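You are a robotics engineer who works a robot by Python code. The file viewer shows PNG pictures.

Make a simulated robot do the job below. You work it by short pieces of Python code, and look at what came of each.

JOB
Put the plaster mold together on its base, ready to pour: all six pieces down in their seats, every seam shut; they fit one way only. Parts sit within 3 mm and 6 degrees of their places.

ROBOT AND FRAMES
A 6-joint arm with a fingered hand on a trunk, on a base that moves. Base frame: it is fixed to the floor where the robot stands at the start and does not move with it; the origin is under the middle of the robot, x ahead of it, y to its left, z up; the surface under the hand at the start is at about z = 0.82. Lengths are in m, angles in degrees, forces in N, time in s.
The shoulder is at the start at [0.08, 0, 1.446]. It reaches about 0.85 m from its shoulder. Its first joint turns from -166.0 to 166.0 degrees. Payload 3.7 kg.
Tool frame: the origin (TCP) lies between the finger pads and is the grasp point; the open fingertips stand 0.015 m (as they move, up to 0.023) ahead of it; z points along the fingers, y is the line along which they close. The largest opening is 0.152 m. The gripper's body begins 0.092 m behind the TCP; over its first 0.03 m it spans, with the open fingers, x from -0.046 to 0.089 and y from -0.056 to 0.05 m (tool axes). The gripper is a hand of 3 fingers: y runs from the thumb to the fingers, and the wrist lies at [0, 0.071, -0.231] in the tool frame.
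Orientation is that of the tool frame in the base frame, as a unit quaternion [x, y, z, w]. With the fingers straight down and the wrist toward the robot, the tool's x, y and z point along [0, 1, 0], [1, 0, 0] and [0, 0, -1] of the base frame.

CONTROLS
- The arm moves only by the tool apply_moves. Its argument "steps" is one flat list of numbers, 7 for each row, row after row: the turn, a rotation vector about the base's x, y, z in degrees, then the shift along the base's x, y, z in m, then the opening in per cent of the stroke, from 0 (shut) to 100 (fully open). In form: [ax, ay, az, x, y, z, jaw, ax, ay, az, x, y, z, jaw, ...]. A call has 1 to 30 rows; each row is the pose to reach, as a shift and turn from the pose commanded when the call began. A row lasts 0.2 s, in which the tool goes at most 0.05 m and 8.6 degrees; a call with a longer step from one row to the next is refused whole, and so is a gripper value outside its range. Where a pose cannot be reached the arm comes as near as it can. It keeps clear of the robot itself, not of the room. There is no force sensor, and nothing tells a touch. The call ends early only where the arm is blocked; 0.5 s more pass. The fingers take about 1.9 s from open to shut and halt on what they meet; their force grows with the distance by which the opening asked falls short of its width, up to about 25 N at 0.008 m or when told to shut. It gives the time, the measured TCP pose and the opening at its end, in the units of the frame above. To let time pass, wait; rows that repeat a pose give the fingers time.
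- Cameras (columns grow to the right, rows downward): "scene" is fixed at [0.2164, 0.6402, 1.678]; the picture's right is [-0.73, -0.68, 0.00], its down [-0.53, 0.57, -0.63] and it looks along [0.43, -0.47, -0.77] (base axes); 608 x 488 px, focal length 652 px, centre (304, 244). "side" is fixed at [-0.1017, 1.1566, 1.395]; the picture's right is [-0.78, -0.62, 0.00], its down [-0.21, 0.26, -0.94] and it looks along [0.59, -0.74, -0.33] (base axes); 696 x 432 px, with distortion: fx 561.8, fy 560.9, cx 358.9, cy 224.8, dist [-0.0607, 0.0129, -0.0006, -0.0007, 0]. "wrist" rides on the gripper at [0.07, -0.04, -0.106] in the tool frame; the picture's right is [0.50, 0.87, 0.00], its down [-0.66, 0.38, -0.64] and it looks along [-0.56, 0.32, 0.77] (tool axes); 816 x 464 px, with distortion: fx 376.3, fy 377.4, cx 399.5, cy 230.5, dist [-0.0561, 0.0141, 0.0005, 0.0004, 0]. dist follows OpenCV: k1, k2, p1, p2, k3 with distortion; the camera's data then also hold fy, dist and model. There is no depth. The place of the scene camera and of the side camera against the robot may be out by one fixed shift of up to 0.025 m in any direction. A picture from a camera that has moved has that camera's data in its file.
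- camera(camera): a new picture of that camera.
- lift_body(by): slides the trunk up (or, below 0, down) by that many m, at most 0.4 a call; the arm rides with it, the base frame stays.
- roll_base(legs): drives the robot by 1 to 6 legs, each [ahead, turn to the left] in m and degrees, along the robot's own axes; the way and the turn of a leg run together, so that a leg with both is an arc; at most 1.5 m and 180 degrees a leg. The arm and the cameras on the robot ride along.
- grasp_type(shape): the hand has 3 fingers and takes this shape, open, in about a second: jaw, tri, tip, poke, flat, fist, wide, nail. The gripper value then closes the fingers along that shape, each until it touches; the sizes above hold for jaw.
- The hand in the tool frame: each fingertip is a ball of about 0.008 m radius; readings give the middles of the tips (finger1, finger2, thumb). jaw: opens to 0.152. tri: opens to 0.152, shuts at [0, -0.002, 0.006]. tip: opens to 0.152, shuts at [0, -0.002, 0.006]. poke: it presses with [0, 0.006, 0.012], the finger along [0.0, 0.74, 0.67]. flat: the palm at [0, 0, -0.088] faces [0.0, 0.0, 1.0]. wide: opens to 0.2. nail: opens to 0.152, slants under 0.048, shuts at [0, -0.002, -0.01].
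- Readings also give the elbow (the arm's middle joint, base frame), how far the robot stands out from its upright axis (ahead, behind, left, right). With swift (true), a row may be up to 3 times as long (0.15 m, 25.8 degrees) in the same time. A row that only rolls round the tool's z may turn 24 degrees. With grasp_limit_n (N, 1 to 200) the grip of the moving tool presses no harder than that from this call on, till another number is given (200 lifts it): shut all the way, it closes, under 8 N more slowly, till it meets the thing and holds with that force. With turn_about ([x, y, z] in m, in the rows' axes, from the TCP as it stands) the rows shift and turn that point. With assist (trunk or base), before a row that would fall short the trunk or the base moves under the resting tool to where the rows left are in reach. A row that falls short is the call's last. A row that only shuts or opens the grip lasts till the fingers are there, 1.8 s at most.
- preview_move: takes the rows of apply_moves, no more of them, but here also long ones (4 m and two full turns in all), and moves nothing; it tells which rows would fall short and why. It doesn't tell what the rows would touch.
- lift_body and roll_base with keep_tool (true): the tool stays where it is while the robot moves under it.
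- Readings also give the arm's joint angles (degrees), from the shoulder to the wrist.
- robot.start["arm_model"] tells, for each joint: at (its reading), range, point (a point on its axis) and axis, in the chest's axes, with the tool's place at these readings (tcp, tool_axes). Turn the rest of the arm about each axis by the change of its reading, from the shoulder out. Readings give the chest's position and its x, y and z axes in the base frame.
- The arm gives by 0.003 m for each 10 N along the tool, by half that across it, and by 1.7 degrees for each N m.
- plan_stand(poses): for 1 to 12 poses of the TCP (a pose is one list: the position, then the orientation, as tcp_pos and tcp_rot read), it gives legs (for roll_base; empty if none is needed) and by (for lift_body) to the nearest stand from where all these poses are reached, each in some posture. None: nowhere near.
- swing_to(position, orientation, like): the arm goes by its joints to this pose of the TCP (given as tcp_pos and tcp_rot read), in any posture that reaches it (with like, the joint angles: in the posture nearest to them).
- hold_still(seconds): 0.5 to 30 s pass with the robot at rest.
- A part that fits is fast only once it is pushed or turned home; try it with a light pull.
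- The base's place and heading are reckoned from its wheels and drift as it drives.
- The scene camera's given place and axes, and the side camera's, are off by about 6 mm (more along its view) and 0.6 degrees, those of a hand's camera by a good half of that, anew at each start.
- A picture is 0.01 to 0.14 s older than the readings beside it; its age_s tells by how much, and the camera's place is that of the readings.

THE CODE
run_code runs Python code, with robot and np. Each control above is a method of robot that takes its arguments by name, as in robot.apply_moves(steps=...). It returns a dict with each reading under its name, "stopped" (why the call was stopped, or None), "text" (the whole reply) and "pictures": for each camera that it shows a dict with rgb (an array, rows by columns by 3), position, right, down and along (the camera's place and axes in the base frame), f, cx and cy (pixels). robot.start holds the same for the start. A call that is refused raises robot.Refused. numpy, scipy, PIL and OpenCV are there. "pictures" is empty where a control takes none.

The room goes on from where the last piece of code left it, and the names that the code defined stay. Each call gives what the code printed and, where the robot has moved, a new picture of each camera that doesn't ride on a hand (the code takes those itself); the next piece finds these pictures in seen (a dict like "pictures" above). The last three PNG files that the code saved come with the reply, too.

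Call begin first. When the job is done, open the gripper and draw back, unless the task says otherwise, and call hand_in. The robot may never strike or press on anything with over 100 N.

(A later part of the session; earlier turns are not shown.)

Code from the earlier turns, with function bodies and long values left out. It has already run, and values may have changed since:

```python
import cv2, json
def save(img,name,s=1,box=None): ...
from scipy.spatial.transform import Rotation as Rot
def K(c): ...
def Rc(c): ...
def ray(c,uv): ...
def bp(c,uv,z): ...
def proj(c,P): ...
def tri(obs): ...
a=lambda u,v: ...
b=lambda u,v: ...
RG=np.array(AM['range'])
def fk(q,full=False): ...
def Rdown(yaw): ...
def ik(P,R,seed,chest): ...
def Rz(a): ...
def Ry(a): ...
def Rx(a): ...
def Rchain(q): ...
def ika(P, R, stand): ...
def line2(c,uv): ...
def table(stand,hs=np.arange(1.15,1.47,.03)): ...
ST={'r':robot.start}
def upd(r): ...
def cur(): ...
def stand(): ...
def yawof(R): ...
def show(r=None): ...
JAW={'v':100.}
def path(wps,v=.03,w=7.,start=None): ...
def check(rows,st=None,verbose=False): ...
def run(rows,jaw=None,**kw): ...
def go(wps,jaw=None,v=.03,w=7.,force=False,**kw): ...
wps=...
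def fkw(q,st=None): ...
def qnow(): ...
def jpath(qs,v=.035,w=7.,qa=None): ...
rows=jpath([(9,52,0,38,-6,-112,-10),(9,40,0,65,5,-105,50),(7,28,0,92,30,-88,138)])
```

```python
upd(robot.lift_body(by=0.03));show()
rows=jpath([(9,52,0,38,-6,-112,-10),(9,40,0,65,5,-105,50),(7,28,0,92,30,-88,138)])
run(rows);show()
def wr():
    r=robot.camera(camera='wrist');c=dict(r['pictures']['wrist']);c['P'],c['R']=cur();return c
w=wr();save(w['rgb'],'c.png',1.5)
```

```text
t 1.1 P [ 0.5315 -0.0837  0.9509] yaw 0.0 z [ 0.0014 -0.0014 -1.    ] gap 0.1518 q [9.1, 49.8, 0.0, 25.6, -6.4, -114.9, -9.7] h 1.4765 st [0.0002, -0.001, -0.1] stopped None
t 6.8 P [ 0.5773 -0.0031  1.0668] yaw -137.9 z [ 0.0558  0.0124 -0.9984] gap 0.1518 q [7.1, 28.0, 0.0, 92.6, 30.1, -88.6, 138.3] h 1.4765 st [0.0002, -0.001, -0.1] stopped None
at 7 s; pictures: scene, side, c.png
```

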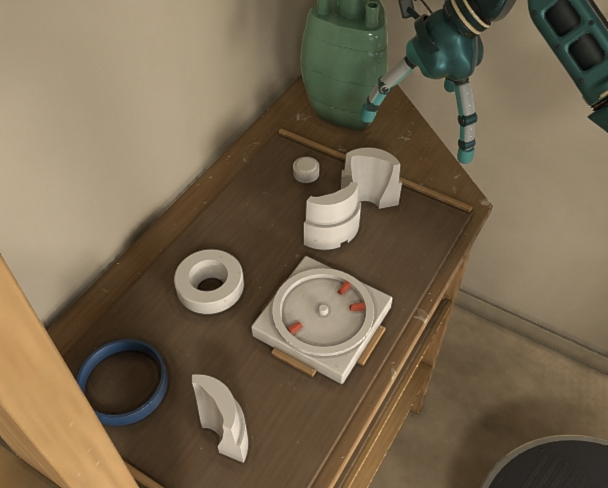

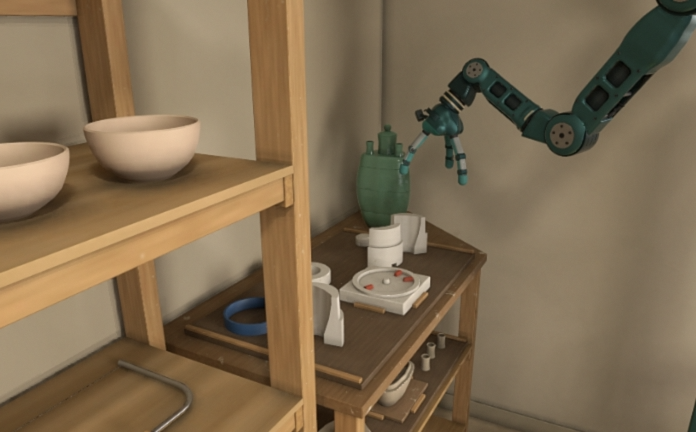

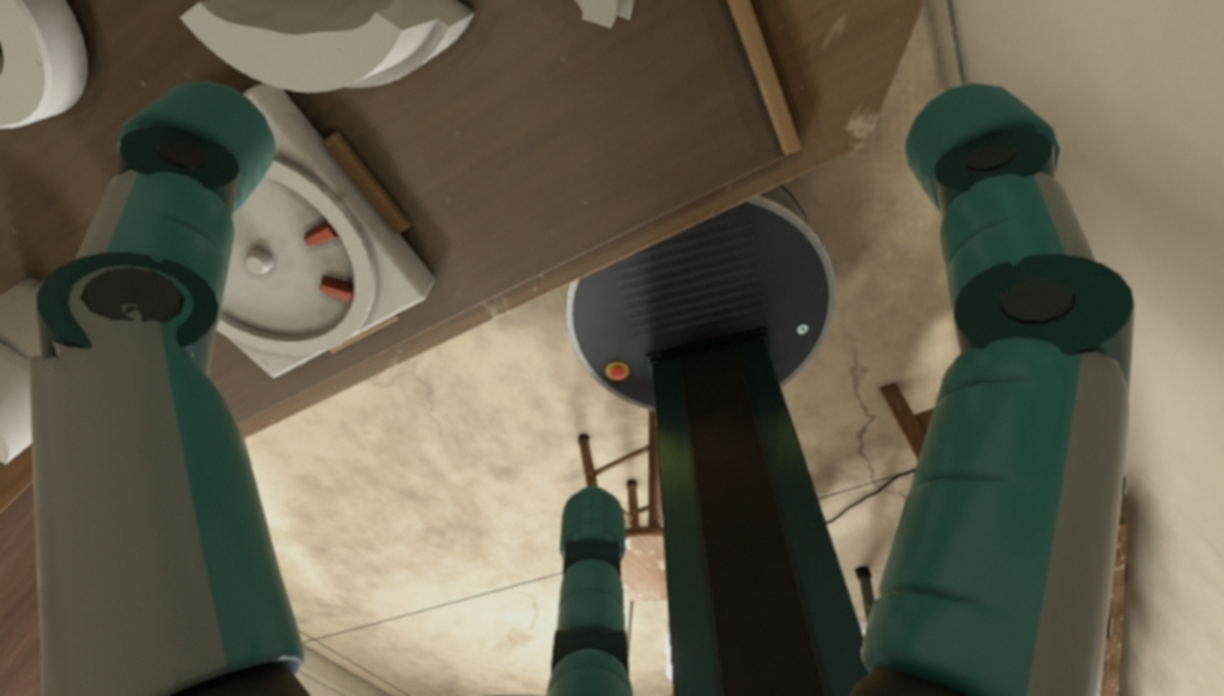

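```python
go([((.58,.1,1.06),Rdown(-130))]);show()
P,R=cur()
for st in [(0,0,30),(0,0,58),(.05,.08,58),(.1,.16,58),(.1,.16,11)]:
    print(st,ika(P,R,(*st,1.476))[0][:2])
r=upd(robot.roll_base(legs=[[0,58],[0.189,0],[0,-47]],keep_tool=True));show();print(r['text'])
w=wr();save(w['rgb'],'c.png',1.5)
```

```text
t 8.2 P [0.5794 0.0988 1.0602] yaw -130.1 z [ 0.0038 -0.0014 -1.    ] gap 0.1518 q [-5.7, 31.2, 0.0, 86.1, 26.7, -86.5, 141.5] h 1.4765 st [0.0002, -0.001, -0.1] stopped None
(0, 0, 30) (array([ 29.3703,  32.5558,   0.    ,  83.4827,  29.0896, -87.4878, 136.9332]), np.float64(27.512191836725393))
(0, 0, 58) (array([ 60.6503,  37.3778,   0.    ,  74.3937,  30.7187, -85.2841, 132.1974]), np.float64(29.715881802640624))
(0.05, 0.08, 58) (array([ 71.1211,  30.6688,   0.    ,  86.949 ,  35.0821, -95.3522, 127.3806]), np.float64(19.647777522222555))
(0.1, 0.16, 58) (array([  83.0666,   27.278 ,    0.    ,   93.0416,   39.7552, -103.8474,  120.6295]), np.float64(11.152570013998485))
(0.1, 0.16, 11) (array([  31.1643,   19.1844,    0.    ,  106.7985,   38.8509, -105.6285,  127.6213]), np.float64(9.371537173886452))
t 27.9 P [0.583  0.0968 1.0601] yaw -130.2 z [ 0.0031 -0.0033 -1.    ] gap 0.1518 q [31.7, 19.7, 0.0, 106.0, 38.8, -105.7, 127.2] h 1.4759 st [0.1047, 0.1628, 11.3] stopped None
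t: 27.9
tcp_pos: [0.583, 0.0968, 1.0601]
tcp_rot: [0.939, -0.344, 0.002, 0.001]
finger_gap: 0.1518
shape: jaw
fingertips: [[0.0729, 0.0422, 0.006], [-0.0726, 0.0418, 0.0055], [-0.0004, -0.0848, 0.0057]]
joint angles: [31.7, 19.7, 0.0, 106.0, 38.8, -105.7, 127.2]
elbow: [0.3179, 0.127, 1.1659]
trunk travel left (down, up): [-0.836, 0.004]
robot x, y, heading: [0.1047, 0.1628, 11.3]
stands out: [0.563, 0.268, 0.304, 0.304]
chest position: [0.1008, 0.1628, 1.4759]
chest axes: [[0.9811, 0.1937, 0.0], [-0.1937, 0.9811, 0.0], [0.0, 0.0, 1.0]]
at 28 s; pictures: scene, side, c.png
```

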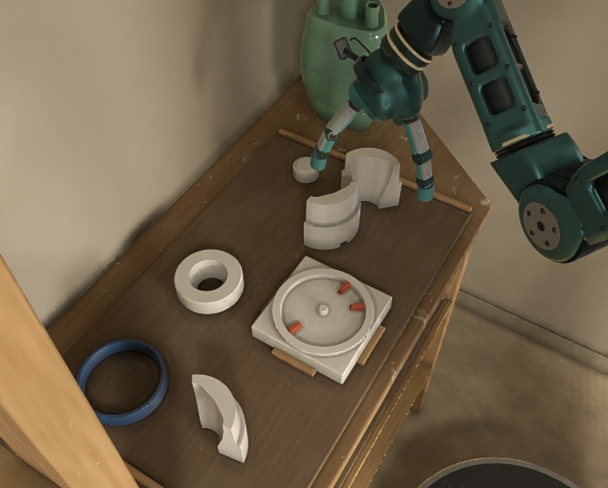

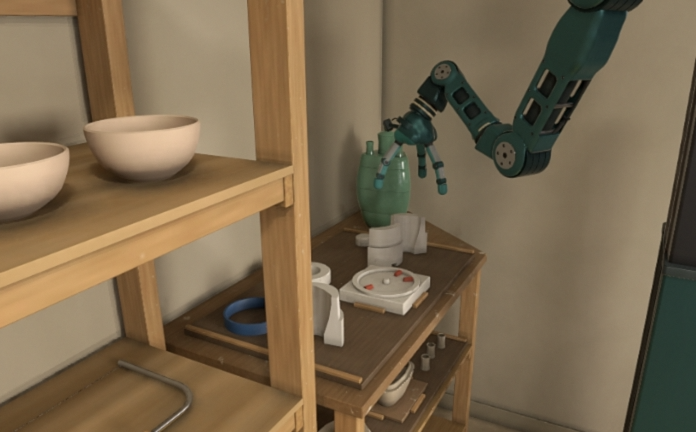

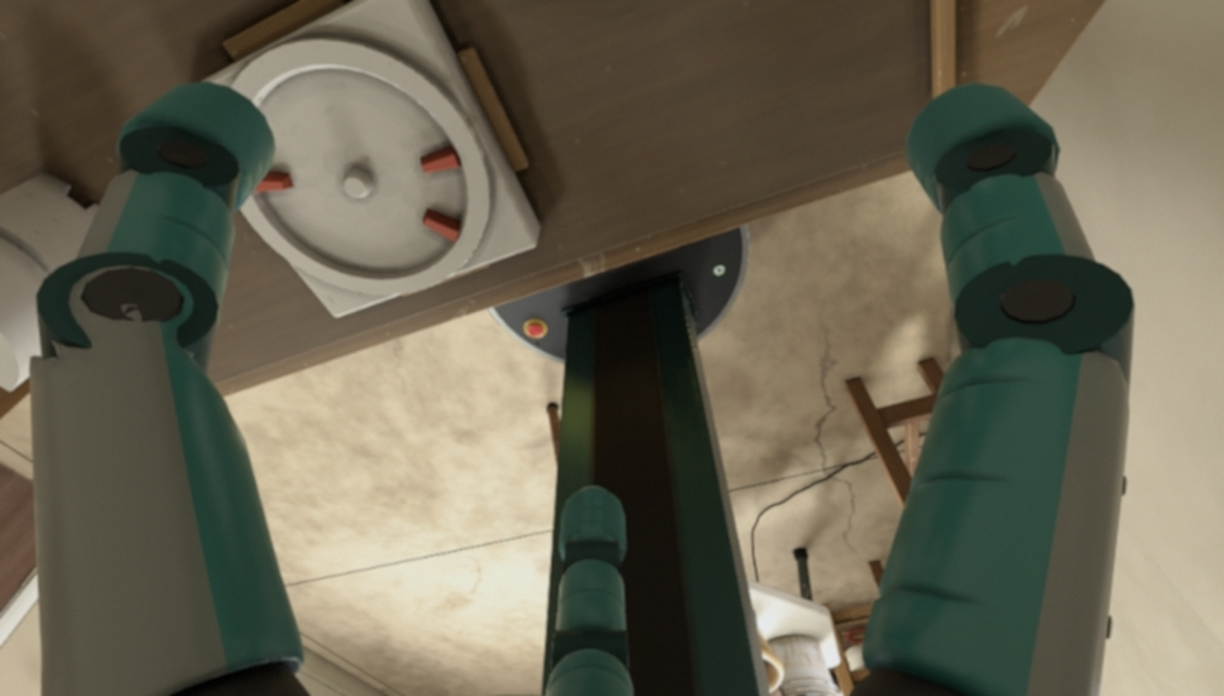

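```python
def stand():
    r=ST['r'];c=r['chest position'];a=r['chest axes'][0];return (c[0],c[1],np.degrees(np.arctan2(a[1],a[0])),c[2])
CT=np.array([.07,-.04,-.106]);RCT=w['R'].T@Rc(w);print(RCT.T,w['R'].T@(w['position']-w['P']))
RCT=np.array([[.5,.8660,0],[-.6634,.3830,-.6428],[-.5567,.3214,.7660]]).T
TIPS=np.array([[.073,.042,.006],[-.073,.042,.006],[0,-.085,.006]])
HANDPTS=np.r_[TIPS,[[.09,-.05,-.11],[0,0,-.1],[0,.071,-.231],[.05,.03,-.05],[-.05,.03,-.05],[0,-.06,-.05]]]
def shelfd(X): return -((X[...,0]-.433)*-.2+(X[...,1]-.599)*.98)
def safe(P,R,zmin):
    X=P+HANDPTS@R.T
    return X[:,2].min()>zmin and shelfd(X).min()>.06 and np.hypot(X[:,0]-.88,X[:,1]+.2).min()>.14 and ((X[:,0]*.98+X[:,1]*.2).max()<.9)
def viewpose(T,dist,az,tilt,zmin=.965,st=None,qref=None):
    st=st or stand();T=np.array(T);qref=qnow() if qref is None else qref
    d=np.array([np.sin(np.radians(tilt))*np.cos(np.radians(az)),np.sin(np.radians(tilt))*np.sin(np.radians(az)),-np.cos(np.radians(tilt))])
    C=T-d*dist;best=None
    x0=np.cross(d,[np.cos(np.radians(az)),np.sin(np.radians(az)),1.]);x0/=np.linalg.norm(x0);B=np.array([x0,np.cross(d,x0),d]).T
    for roll in range(0,360,5):
        Rcam=B@Rz(roll)@Rx(-9)   # target above the centre of the picture
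        R=Rcam@RCT.T;P=C-R@CT
        s=ika(P,R,st)
        if not s or not safe(P,R,zmin):continue
        q,m,E=s[0]
        if m<4 or E[2]<1.03:continue
        sc=min(m,15)*3-np.abs(q-qref).sum()*.1
        if best is None or sc>best[0]:best=(sc,q,P,R)
    return best
def jgo(q,zmin=.955,jaw=None):
    rows=jpath([q])
    if not all(safe(P,R,zmin) for P,R in rows):
        qa=qnow();ok=False
        for up in (6,12,18,25):
            qm=(qa+q)/2;qm[3]+=up;qm=np.clip(qm,RG[:,0],RG[:,1])
            rows=jpath([qm,q])
            if all(safe(P,R,zmin) for P,R in rows): ok=True;break
        if not ok: raise Exception('unsafe path')
    return run(rows,jaw)
V={}
def view(name,T,dist,az,tilt,zmin=.965):
    b_=viewpose(T,dist,az,tilt,zmin)
    if b_ is None: print(name,'no view');return None
    jgo(b_[1],min(zmin-.01,.955));upd(robot.hold_still(seconds=.5));V[name]=wr();print(name,'err',(cur()[0]-b_[2]),ST['r']['joint angles']);return V[name]
def sheet(names,fn,s=1,cols=2):
    ims=[V[n]['rgb'].copy() for n in names if n in V]
    for im,n in zip(ims,[n for n in names if n in V]): cv2.putText(im,n,(5,20),0,.7,(255,255,0),2)
    while len(ims)%cols: ims.append(ims[0]*0)
    save(np.vstack([np.hstack(ims[i:i+cols]) for i in range(0,len(ims),cols)]),fn,s)
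for az,tilt in [(0,0),(180,35),(90,35),(270,35),(0,30),(135,35),(225,35),(45,35)]:
    b_=viewpose((.568,.217,.855),.24,az,tilt);print(az,tilt,None if b_ is None else (b_[1].round(),b_[2]))
```

```text
[[ 0.5006  0.8657  0.0018]
 [-0.6609  0.3835 -0.6451]
 [-0.5591  0.3217  0.7642]] [ 0.0694 -0.041  -0.1053]
0 0 None
180 35 None
90 35 None
270 35 None
0 30 None
135 35 None
225 35 None
45 35 None
at 28 s; pictures: none, as the robot has not moved
```

```python
OBS={'base':(.568,.217,.12,.87),'wA':(.55,.44,.075,.932),'band':(.705,.49,.07,.85),'ring':(.74,.295,.055,.87),'plug':(.81,-.01,.025,.845),'wB':(.677,.078,.07,.932),'wC':(.69,-.05,.07,.932)}
def safe(P,R,cl=.035):
    X=P+HANDPTS@R.T
    if X[:,2].min()<.825+cl: return False
    for x,y,r_,zt in OBS.values():
        if np.any((np.hypot(X[:,0]-x,X[:,1]-y)<r_+cl)&(X[:,2]<zt+cl)): return False
    return shelfd(X).min()>.06 and np.hypot(X[:,0]-.88,X[:,1]+.2).min()>.14 and ((X[:,0]*.98+X[:,1]*.2).max()<.9)
def viewpose(T,dist,az,tilt,st=None,qref=None):
    st=st or stand();T=np.array(T);qref=qnow() if qref is None else qref
    d=np.array([np.sin(np.radians(tilt))*np.cos(np.radians(az)),np.sin(np.radians(tilt))*np.sin(np.radians(az)),-np.cos(np.radians(tilt))])
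    C=T-d*dist;best=None
    x0=np.cross(d,[np.cos(np.radians(az)),np.sin(np.radians(az)),1.]);x0/=np.linalg.norm(x0);B=np.array([x0,np.cross(d,x0),d]).T
    for roll in range(0,360,5):
        Rcam=B@Rz(roll)@Rx(-9)
        R=Rcam@RCT.T;P=C-R@CT
        s=ika(P,R,st)
        if not s or not safe(P,R,.04):continue
        q,m,E=s[0]
        if m<4 or E[2]<1.03:continue
        sc=min(m,15)*3-np.abs(q-qref).sum()*.1
        if best is None or sc>best[0]:best=(sc,q,P,R)
    return best
def jgo(q,jaw=None):
    q=np.array(q,float)
    def good(rows): return all(safe(P,R,.03) for P,R in rows) and check(rows)[0]>0
    rows=jpath([q])
    if not good(rows):
        qa=qnow();ok=False
        for up in (6,12,18,25,32):
            for f in ((.5,),(.2,.8)):
                qs=[]
                for ff in f:
                    qm=qa+(q-qa)*ff;qm[3]+=up;qs.append(np.clip(qm,RG[:,0],RG[:,1]))
                rows=jpath(qs+[q])
                if good(rows): ok=True;break
            if ok:break
        if not ok: raise Exception('unsafe path')
    return run(rows,jaw)
def view(name,T,dist,az,tilt):
    b_=viewpose(T,dist,az,tilt)
    if b_ is None: print(name,'no view');return None
    jgo(b_[1]);upd(robot.hold_still(seconds=.5));V[name]=wr();print(name,'err',(cur()[0]-b_[2]),ST['r']['joint angles']);return V[name]
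for az,tilt in [(0,0),(180,35),(90,35),(270,35),(0,30),(135,35),(225,35),(45,35)]:
    b_=viewpose((.568,.217,.855),.26,az,tilt);print(az,tilt,None if b_ is None else (b_[1].round(),b_[2],proj({**w,'position':b_[2]+b_[3]@CT,**dict(zip(('right','down','along'),(b_[3]@RCT).T))},(.568,.217,.855))))
```

```text
0 0 (array([ 30.,  -1.,   0., 104.,  61., -96.,  72.]), array([0.5553, 0.2101, 0.9826]), array([399.4985, 170.8324]))
180 35 (array([  6.,  22.,   0.,  83.,  15., -80., 141.]), array([0.6301, 0.2223, 0.9673]), array([399.4985, 170.8324]))
90 35 (array([ 33., -10.,   0., 109.,  49., -51., 134.]), array([0.5571, 0.1517, 0.965 ]), array([399.4985, 170.8324]))
270 35 None
0 30 (array([-33.,   1.,   0.,  91., -76., -99., -93.]), array([0.5077, 0.2309, 0.9676]), array([399.4985, 170.8324]))
135 35 None
225 35 (array([  1.,  20.,   0.,  87.,  25., -93., 108.]), array([0.6077, 0.2658, 0.967 ]), array([399.4985, 170.8324]))
45 35 (array([ 27., -28.,   0., 103., 116., -30.,  51.]), array([0.5048, 0.1741, 0.9583]), array([399.4985, 170.8324]))
at 28 s; pictures: none, as the robot has not moved
```

```python
B0=(.568,.217,.855)
view('b1',B0,.25,180,35);view('b2',B0,.25,225,30);view('b3',B0,.25,180,5);view('b4',B0,.25,100,30)
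sheet(['b1','b2','b3','b4'],'a.png')
```

```text
b1 err [-0.003   0.0032 -0.0025] [1.5, 21.4, 0.0, 81.4, 4.3, -76.6, 152.1]
b2 err [ 0.0012 -0.0011  0.0018] [-6.7, 10.8, 0.0, 96.3, 5.1, -76.2, 130.1]
b3 err [ 0.001  -0.0018  0.0006] [2.5, -8.7, 0.0, 113.8, 13.0, -50.7, 136.0]
b4 err [ 0.0001  0.0016 -0.002 ] [21.5, -6.0, 0.0, 109.6, 25.4, -51.3, 154.4]
at 36 s; pictures: scene, side, a.png
```

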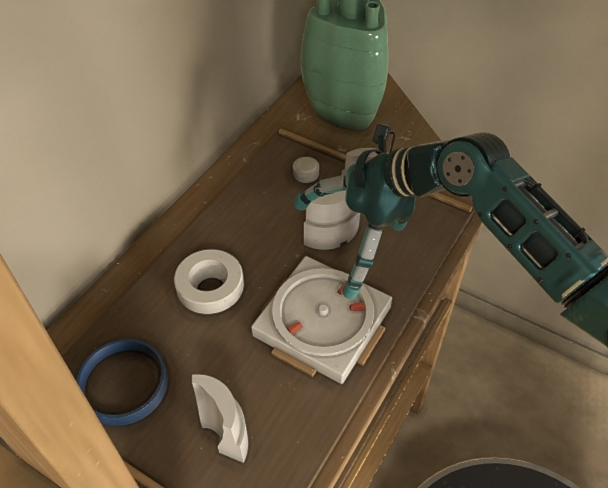

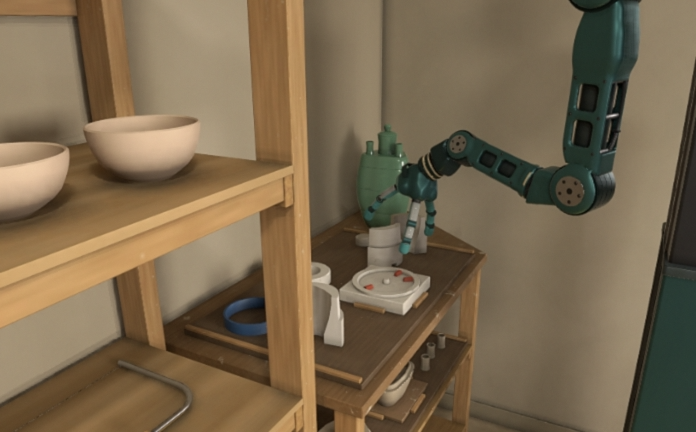

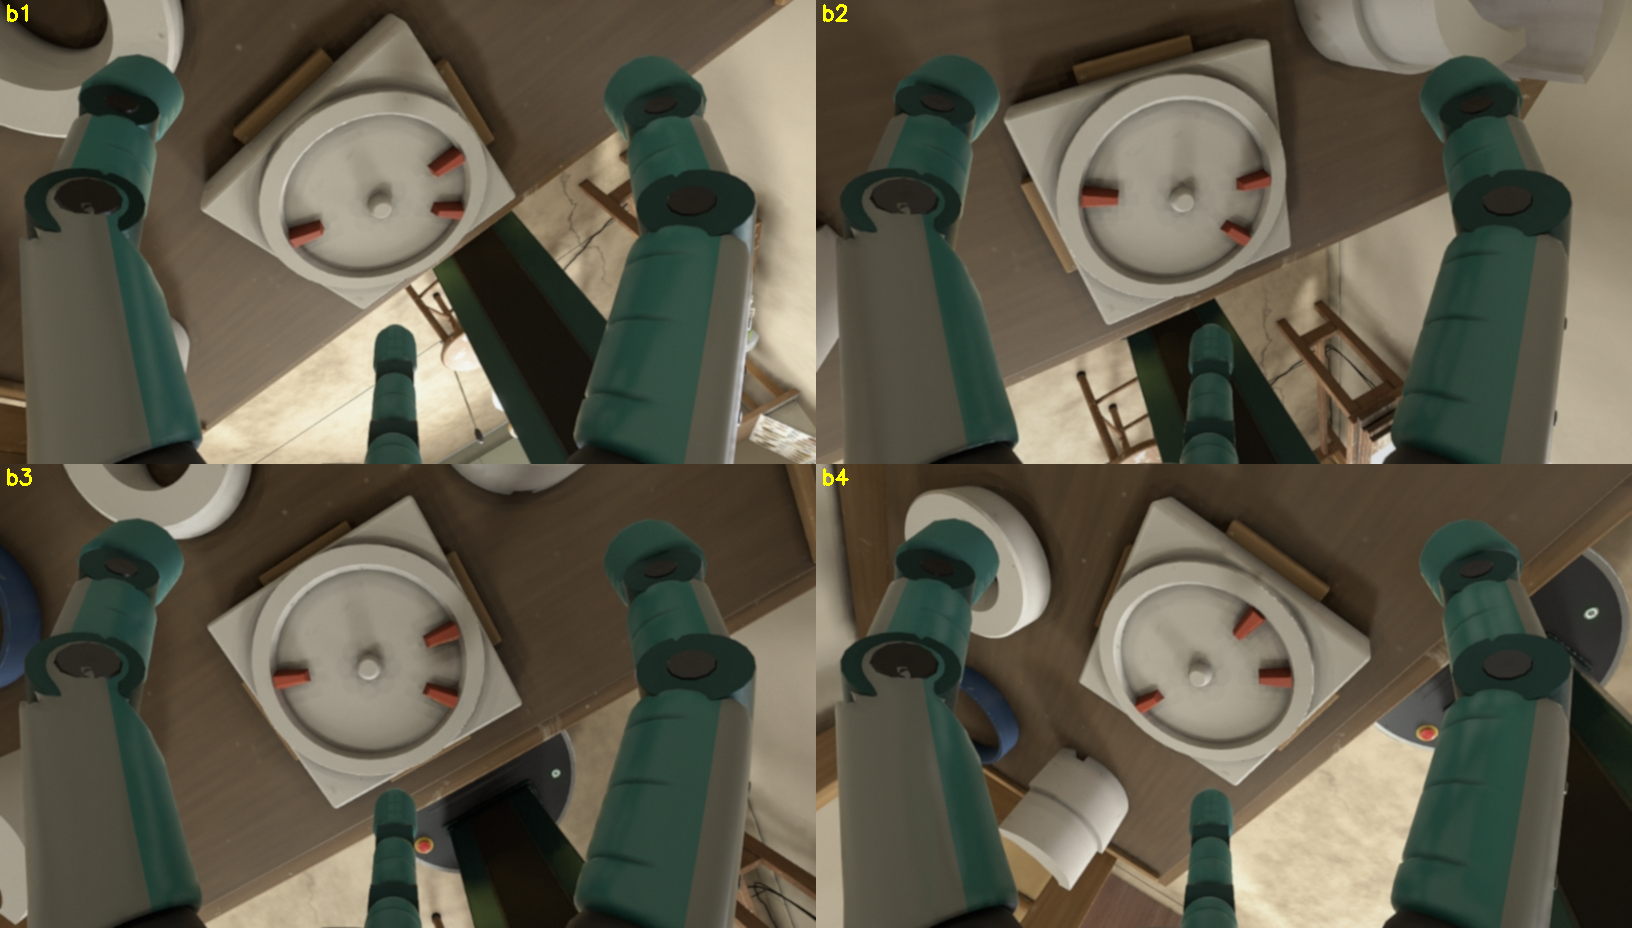

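```python
X,e=tri([(V['b1'],(381,207)),(V['b2'],(1182-816,202)),(V['b3'],(369,669-464)),(V['b4'],(1199-816,677-464))]);print(X,e)
save(V['b3']['rgb'],'a.png',3.5,(190,20,540,360))
save(V['b4']['rgb'],'b.png',5,(170,270,330,440))
```

```text
[0.5563 0.243  0.8668] [array([-1. ,  1.3]), array([ 0.6, -1.1]), array([0.5, 0.5]), array([ 0.3, -0.4])]
at 36 s; pictures: a.png, b.png
```

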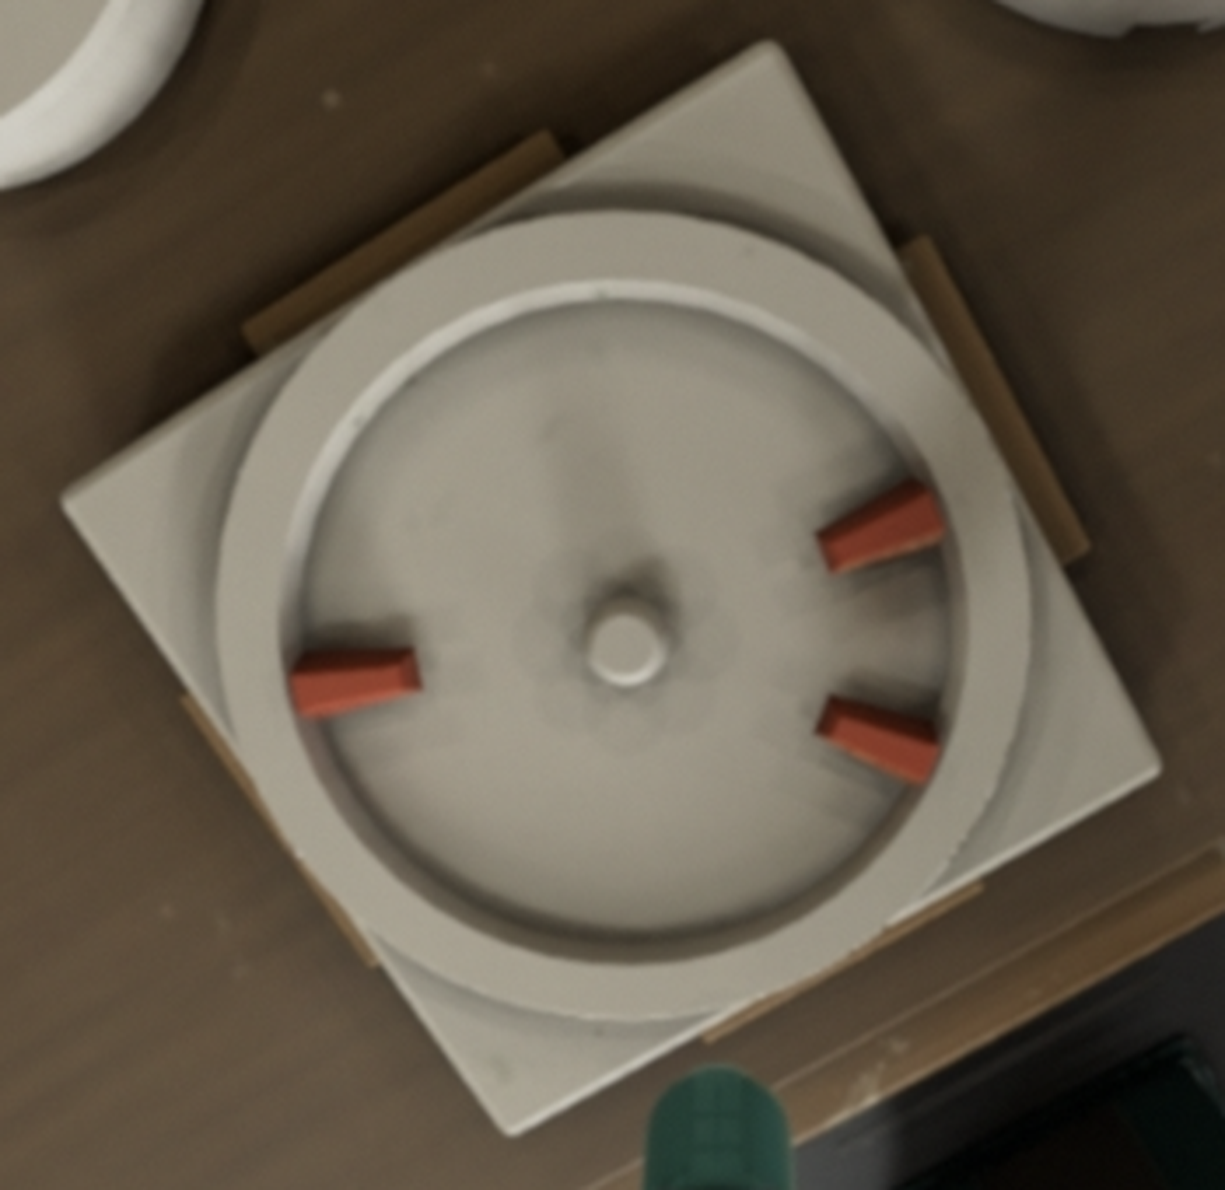

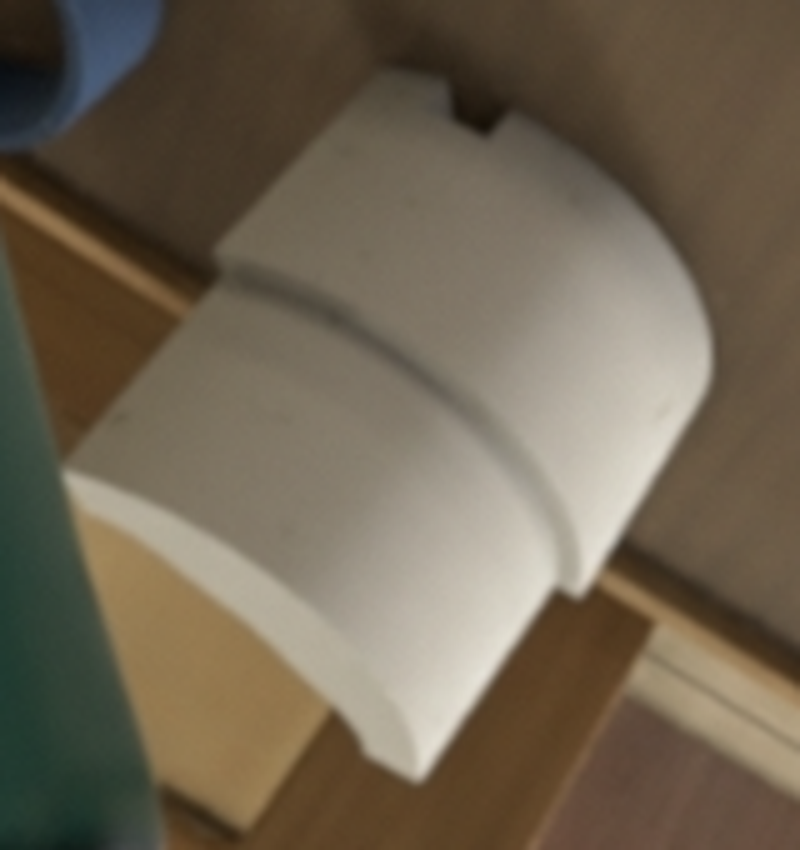

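```python
OFF=np.array([-.012,.027,.008])
OBS={k:(v[0]+OFF[0],v[1]+OFF[1],v[2],v[3]+OFF[2]) for k,v in OBS.items()}
def T(n,z): return (OBS[n][0],OBS[n][1],z)
view('B1',T('wB',.88),.27,-40,40)
view('B2',T('wB',.89),.29,180,5)
view('B3',T('wB',.88),.28,170,35)
view('C1',T('wC',.89),.29,150,5)
view('C2',T('wC',.88),.28,110,40)
view('C3',T('wC',.88),.28,20,35)
view('P1',T('plug',.84),.3,20,25)
sheet(['B1','B2','B3','C1'],'a.png');sheet(['C2','C3','P1'],'b.png')
```

```text
B1 err [ 0.0003 -0.0011  0.0033] [27.8, -14.5, 0.0, 105.5, 56.0, -58.6, 33.7]
B2 err [ 0.0017 -0.0004 -0.0021] [30.2, 14.0, 0.0, 102.2, 44.5, -79.4, 103.7]
B3 err [-0.0015  0.0009  0.0002] [26.2, 50.7, 0.0, 37.3, 36.4, -76.3, 110.9]
C1 err [-0.0008 -0.0003  0.0025] [41.2, 20.0, 0.0, 93.6, 40.1, -71.8, 108.8]
C2 no view
C3 err [-0.0005  0.0011 -0.0029] [53.3, -6.3, 0.0, 92.7, 97.2, -36.6, 68.1]
Traceback (most recent call last):
  File "code15", line 11, in <module>
    view('P1',T('plug',.84),.3,20,25)
    ~~~~^^^^^^^^^^^^^^^^^^^^^^^^^^^^^
  File "code12", line 43, in view
    jgo(b_[1]);upd(robot.hold_still(seconds=.5));V[name]=wr();print(name,'err',(cur()[0]-b_[2]),ST['r']['joint angles']);return V[name]
    ~~~^^^^^^^
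  File "code12", line 38, in jgo
    if not ok: raise Exception('unsafe path')
               ^^^^^^^^^^^^^^^^^^^^^^^^^^^^^^
Exception: unsafe path
at 51 s; pictures: scene, side
```

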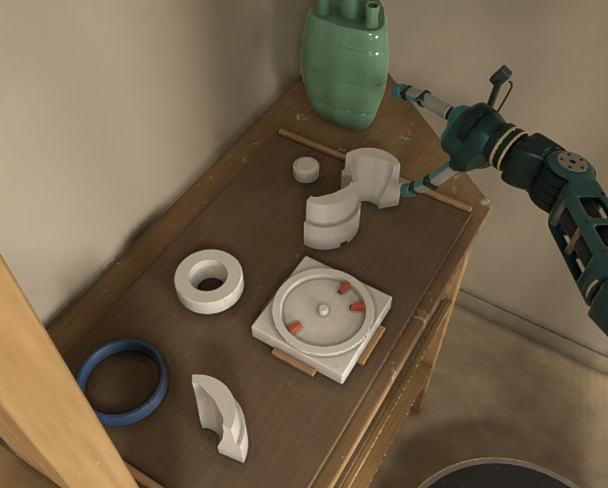

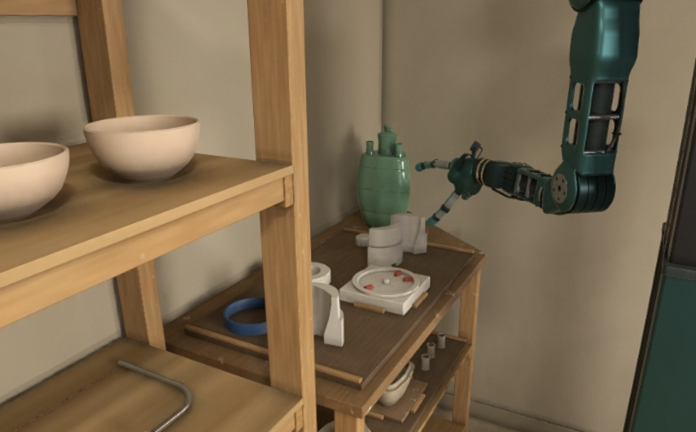

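```python
sheet(['B1','B2','B3','C1'],'a.png');save(V['C3']['rgb'],'b.png',1.8);show()
```

```text
t 51.0 P [ 0.5897 -0.0392  0.9954] yaw -169.2 z [ 0.7613 -0.2339 -0.6048] gap 0.1518 q [53.3, -6.3, 0.0, 92.7, 97.2, -36.6, 68.1] h 1.4766 st [0.1047, 0.1627, 11.3] stopped None
at 51 s; pictures: a.png, b.png
```

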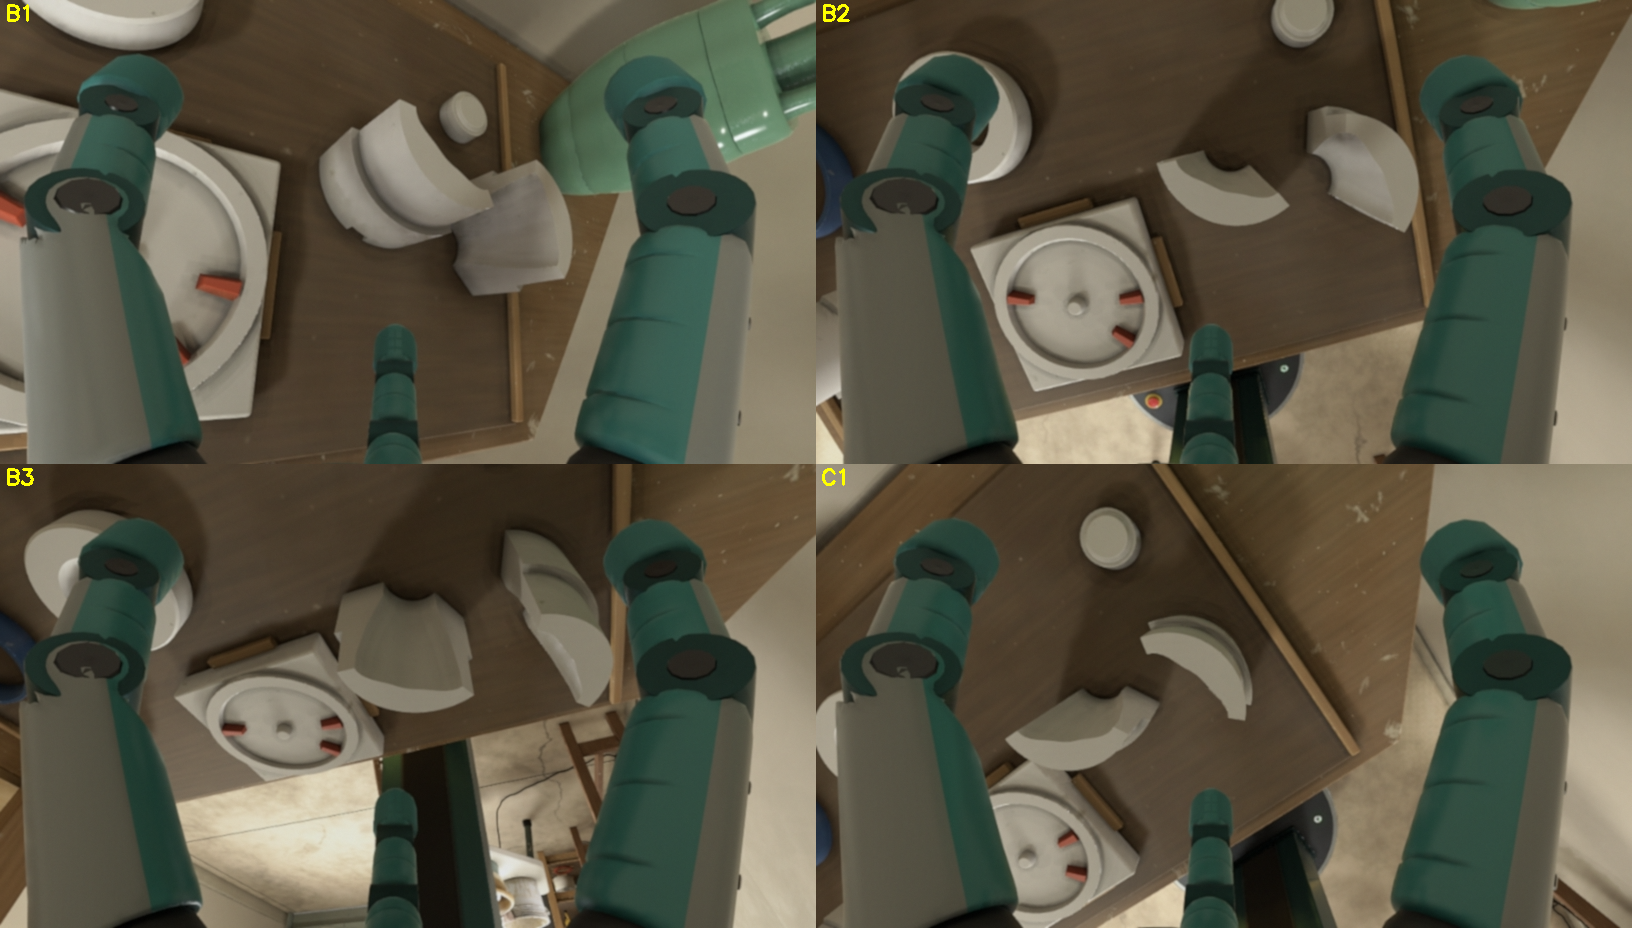

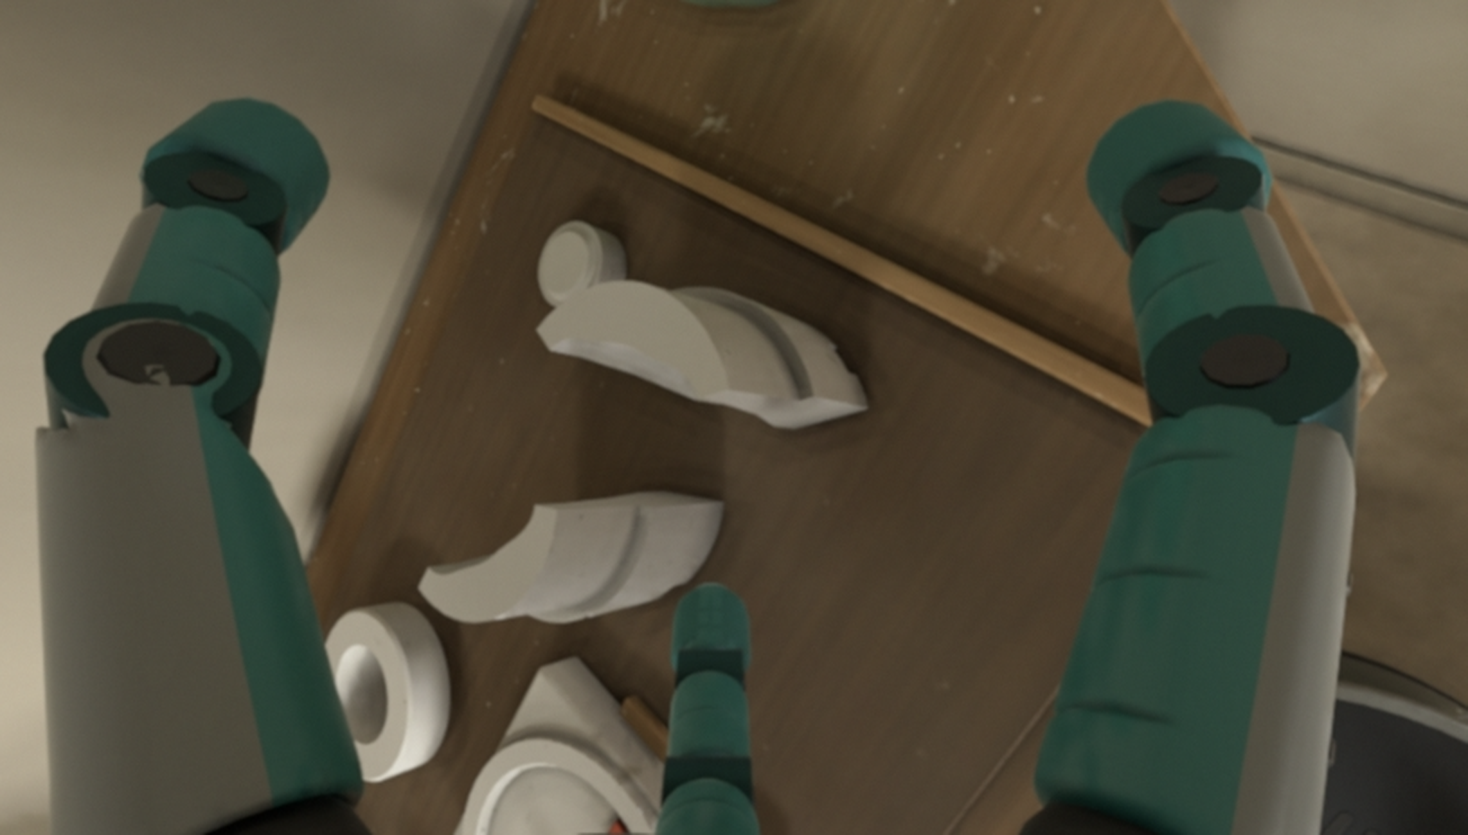

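```python
def tview(*a_):
    try: view(*a_)
    except Exception as e: print(a_[0],e)
tview('C4',T('wC',.87),.27,50,48)
tview('P2',T('plug',.84),.33,0,20)
tview('R1',T('ring',.85),.25,0,5)
tview('R2',T('ring',.85),.25,10,45)
sheet(['C4','P2','R1','R2'],'a.png')
```

```text
C4 unsafe path
P2 unsafe path
R1 no view
R2 err [0.0018 0.0006 0.0002] [-15.2, 35.0, 0.0, 52.0, -39.6, -101.5, -49.0]
at 61 s; pictures: scene, side, a.png
```

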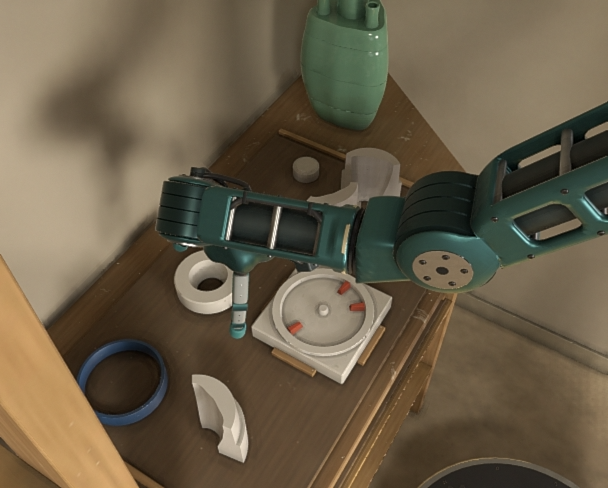

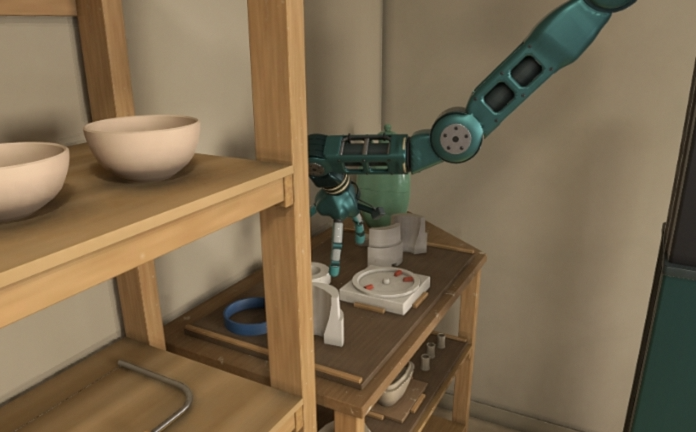

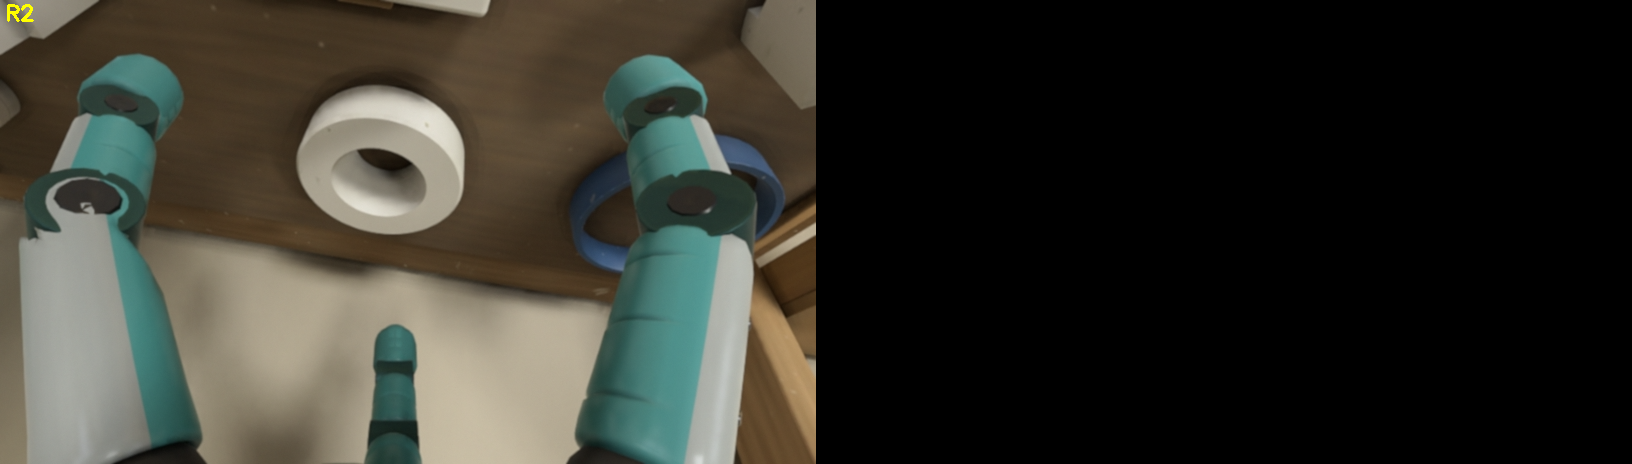

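```python
tview('D1',T('band',.84),.27,45,40)
tview('A1',T('wA',.88),.27,110,42)
tview('A2',T('wA',.88),.28,60,40)
tview('A3',T('wA',.89),.29,150,8)
tview('A4',T('wA',.88),.28,170,35)
tview('D2',T('band',.84),.29,90,10)
tview('R1',T('ring',.85),.28,120,8)
sheet(['D1','A1','A2','A3'],'a.png');sheet(['A4','D2','R1'],'b.png')
```

```text
D1 no view
A1 err [-0.0019 -0.002   0.0008] [-14.8, 40.0, 0.0, 54.6, -18.2, -100.9, -114.0]
A2 err [ 0.0009  0.     -0.0005] [-39.3, 6.5, 0.0, 107.5, -49.1, -100.1, -96.5]
A3 err [-0.0012 -0.0001 -0.0019] [-43.6, 24.4, 0.0, 87.9, -46.1, -83.7, -151.0]
A4 err [-0.0004  0.0006  0.0006] [-27.6, 48.5, 0.0, 42.1, -19.8, -74.4, -159.4]
D2 err [ 0.0002 -0.0009  0.0016] [-33.9, 42.8, 0.0, 41.3, -55.5, -52.4, -126.9]
R1 err [-0.0002  0.0028 -0.0014] [-16.1, 43.2, 0.0, 42.6, -49.5, -59.7, -134.9]
at 76 s; pictures: scene, side, a.png, b.png
```

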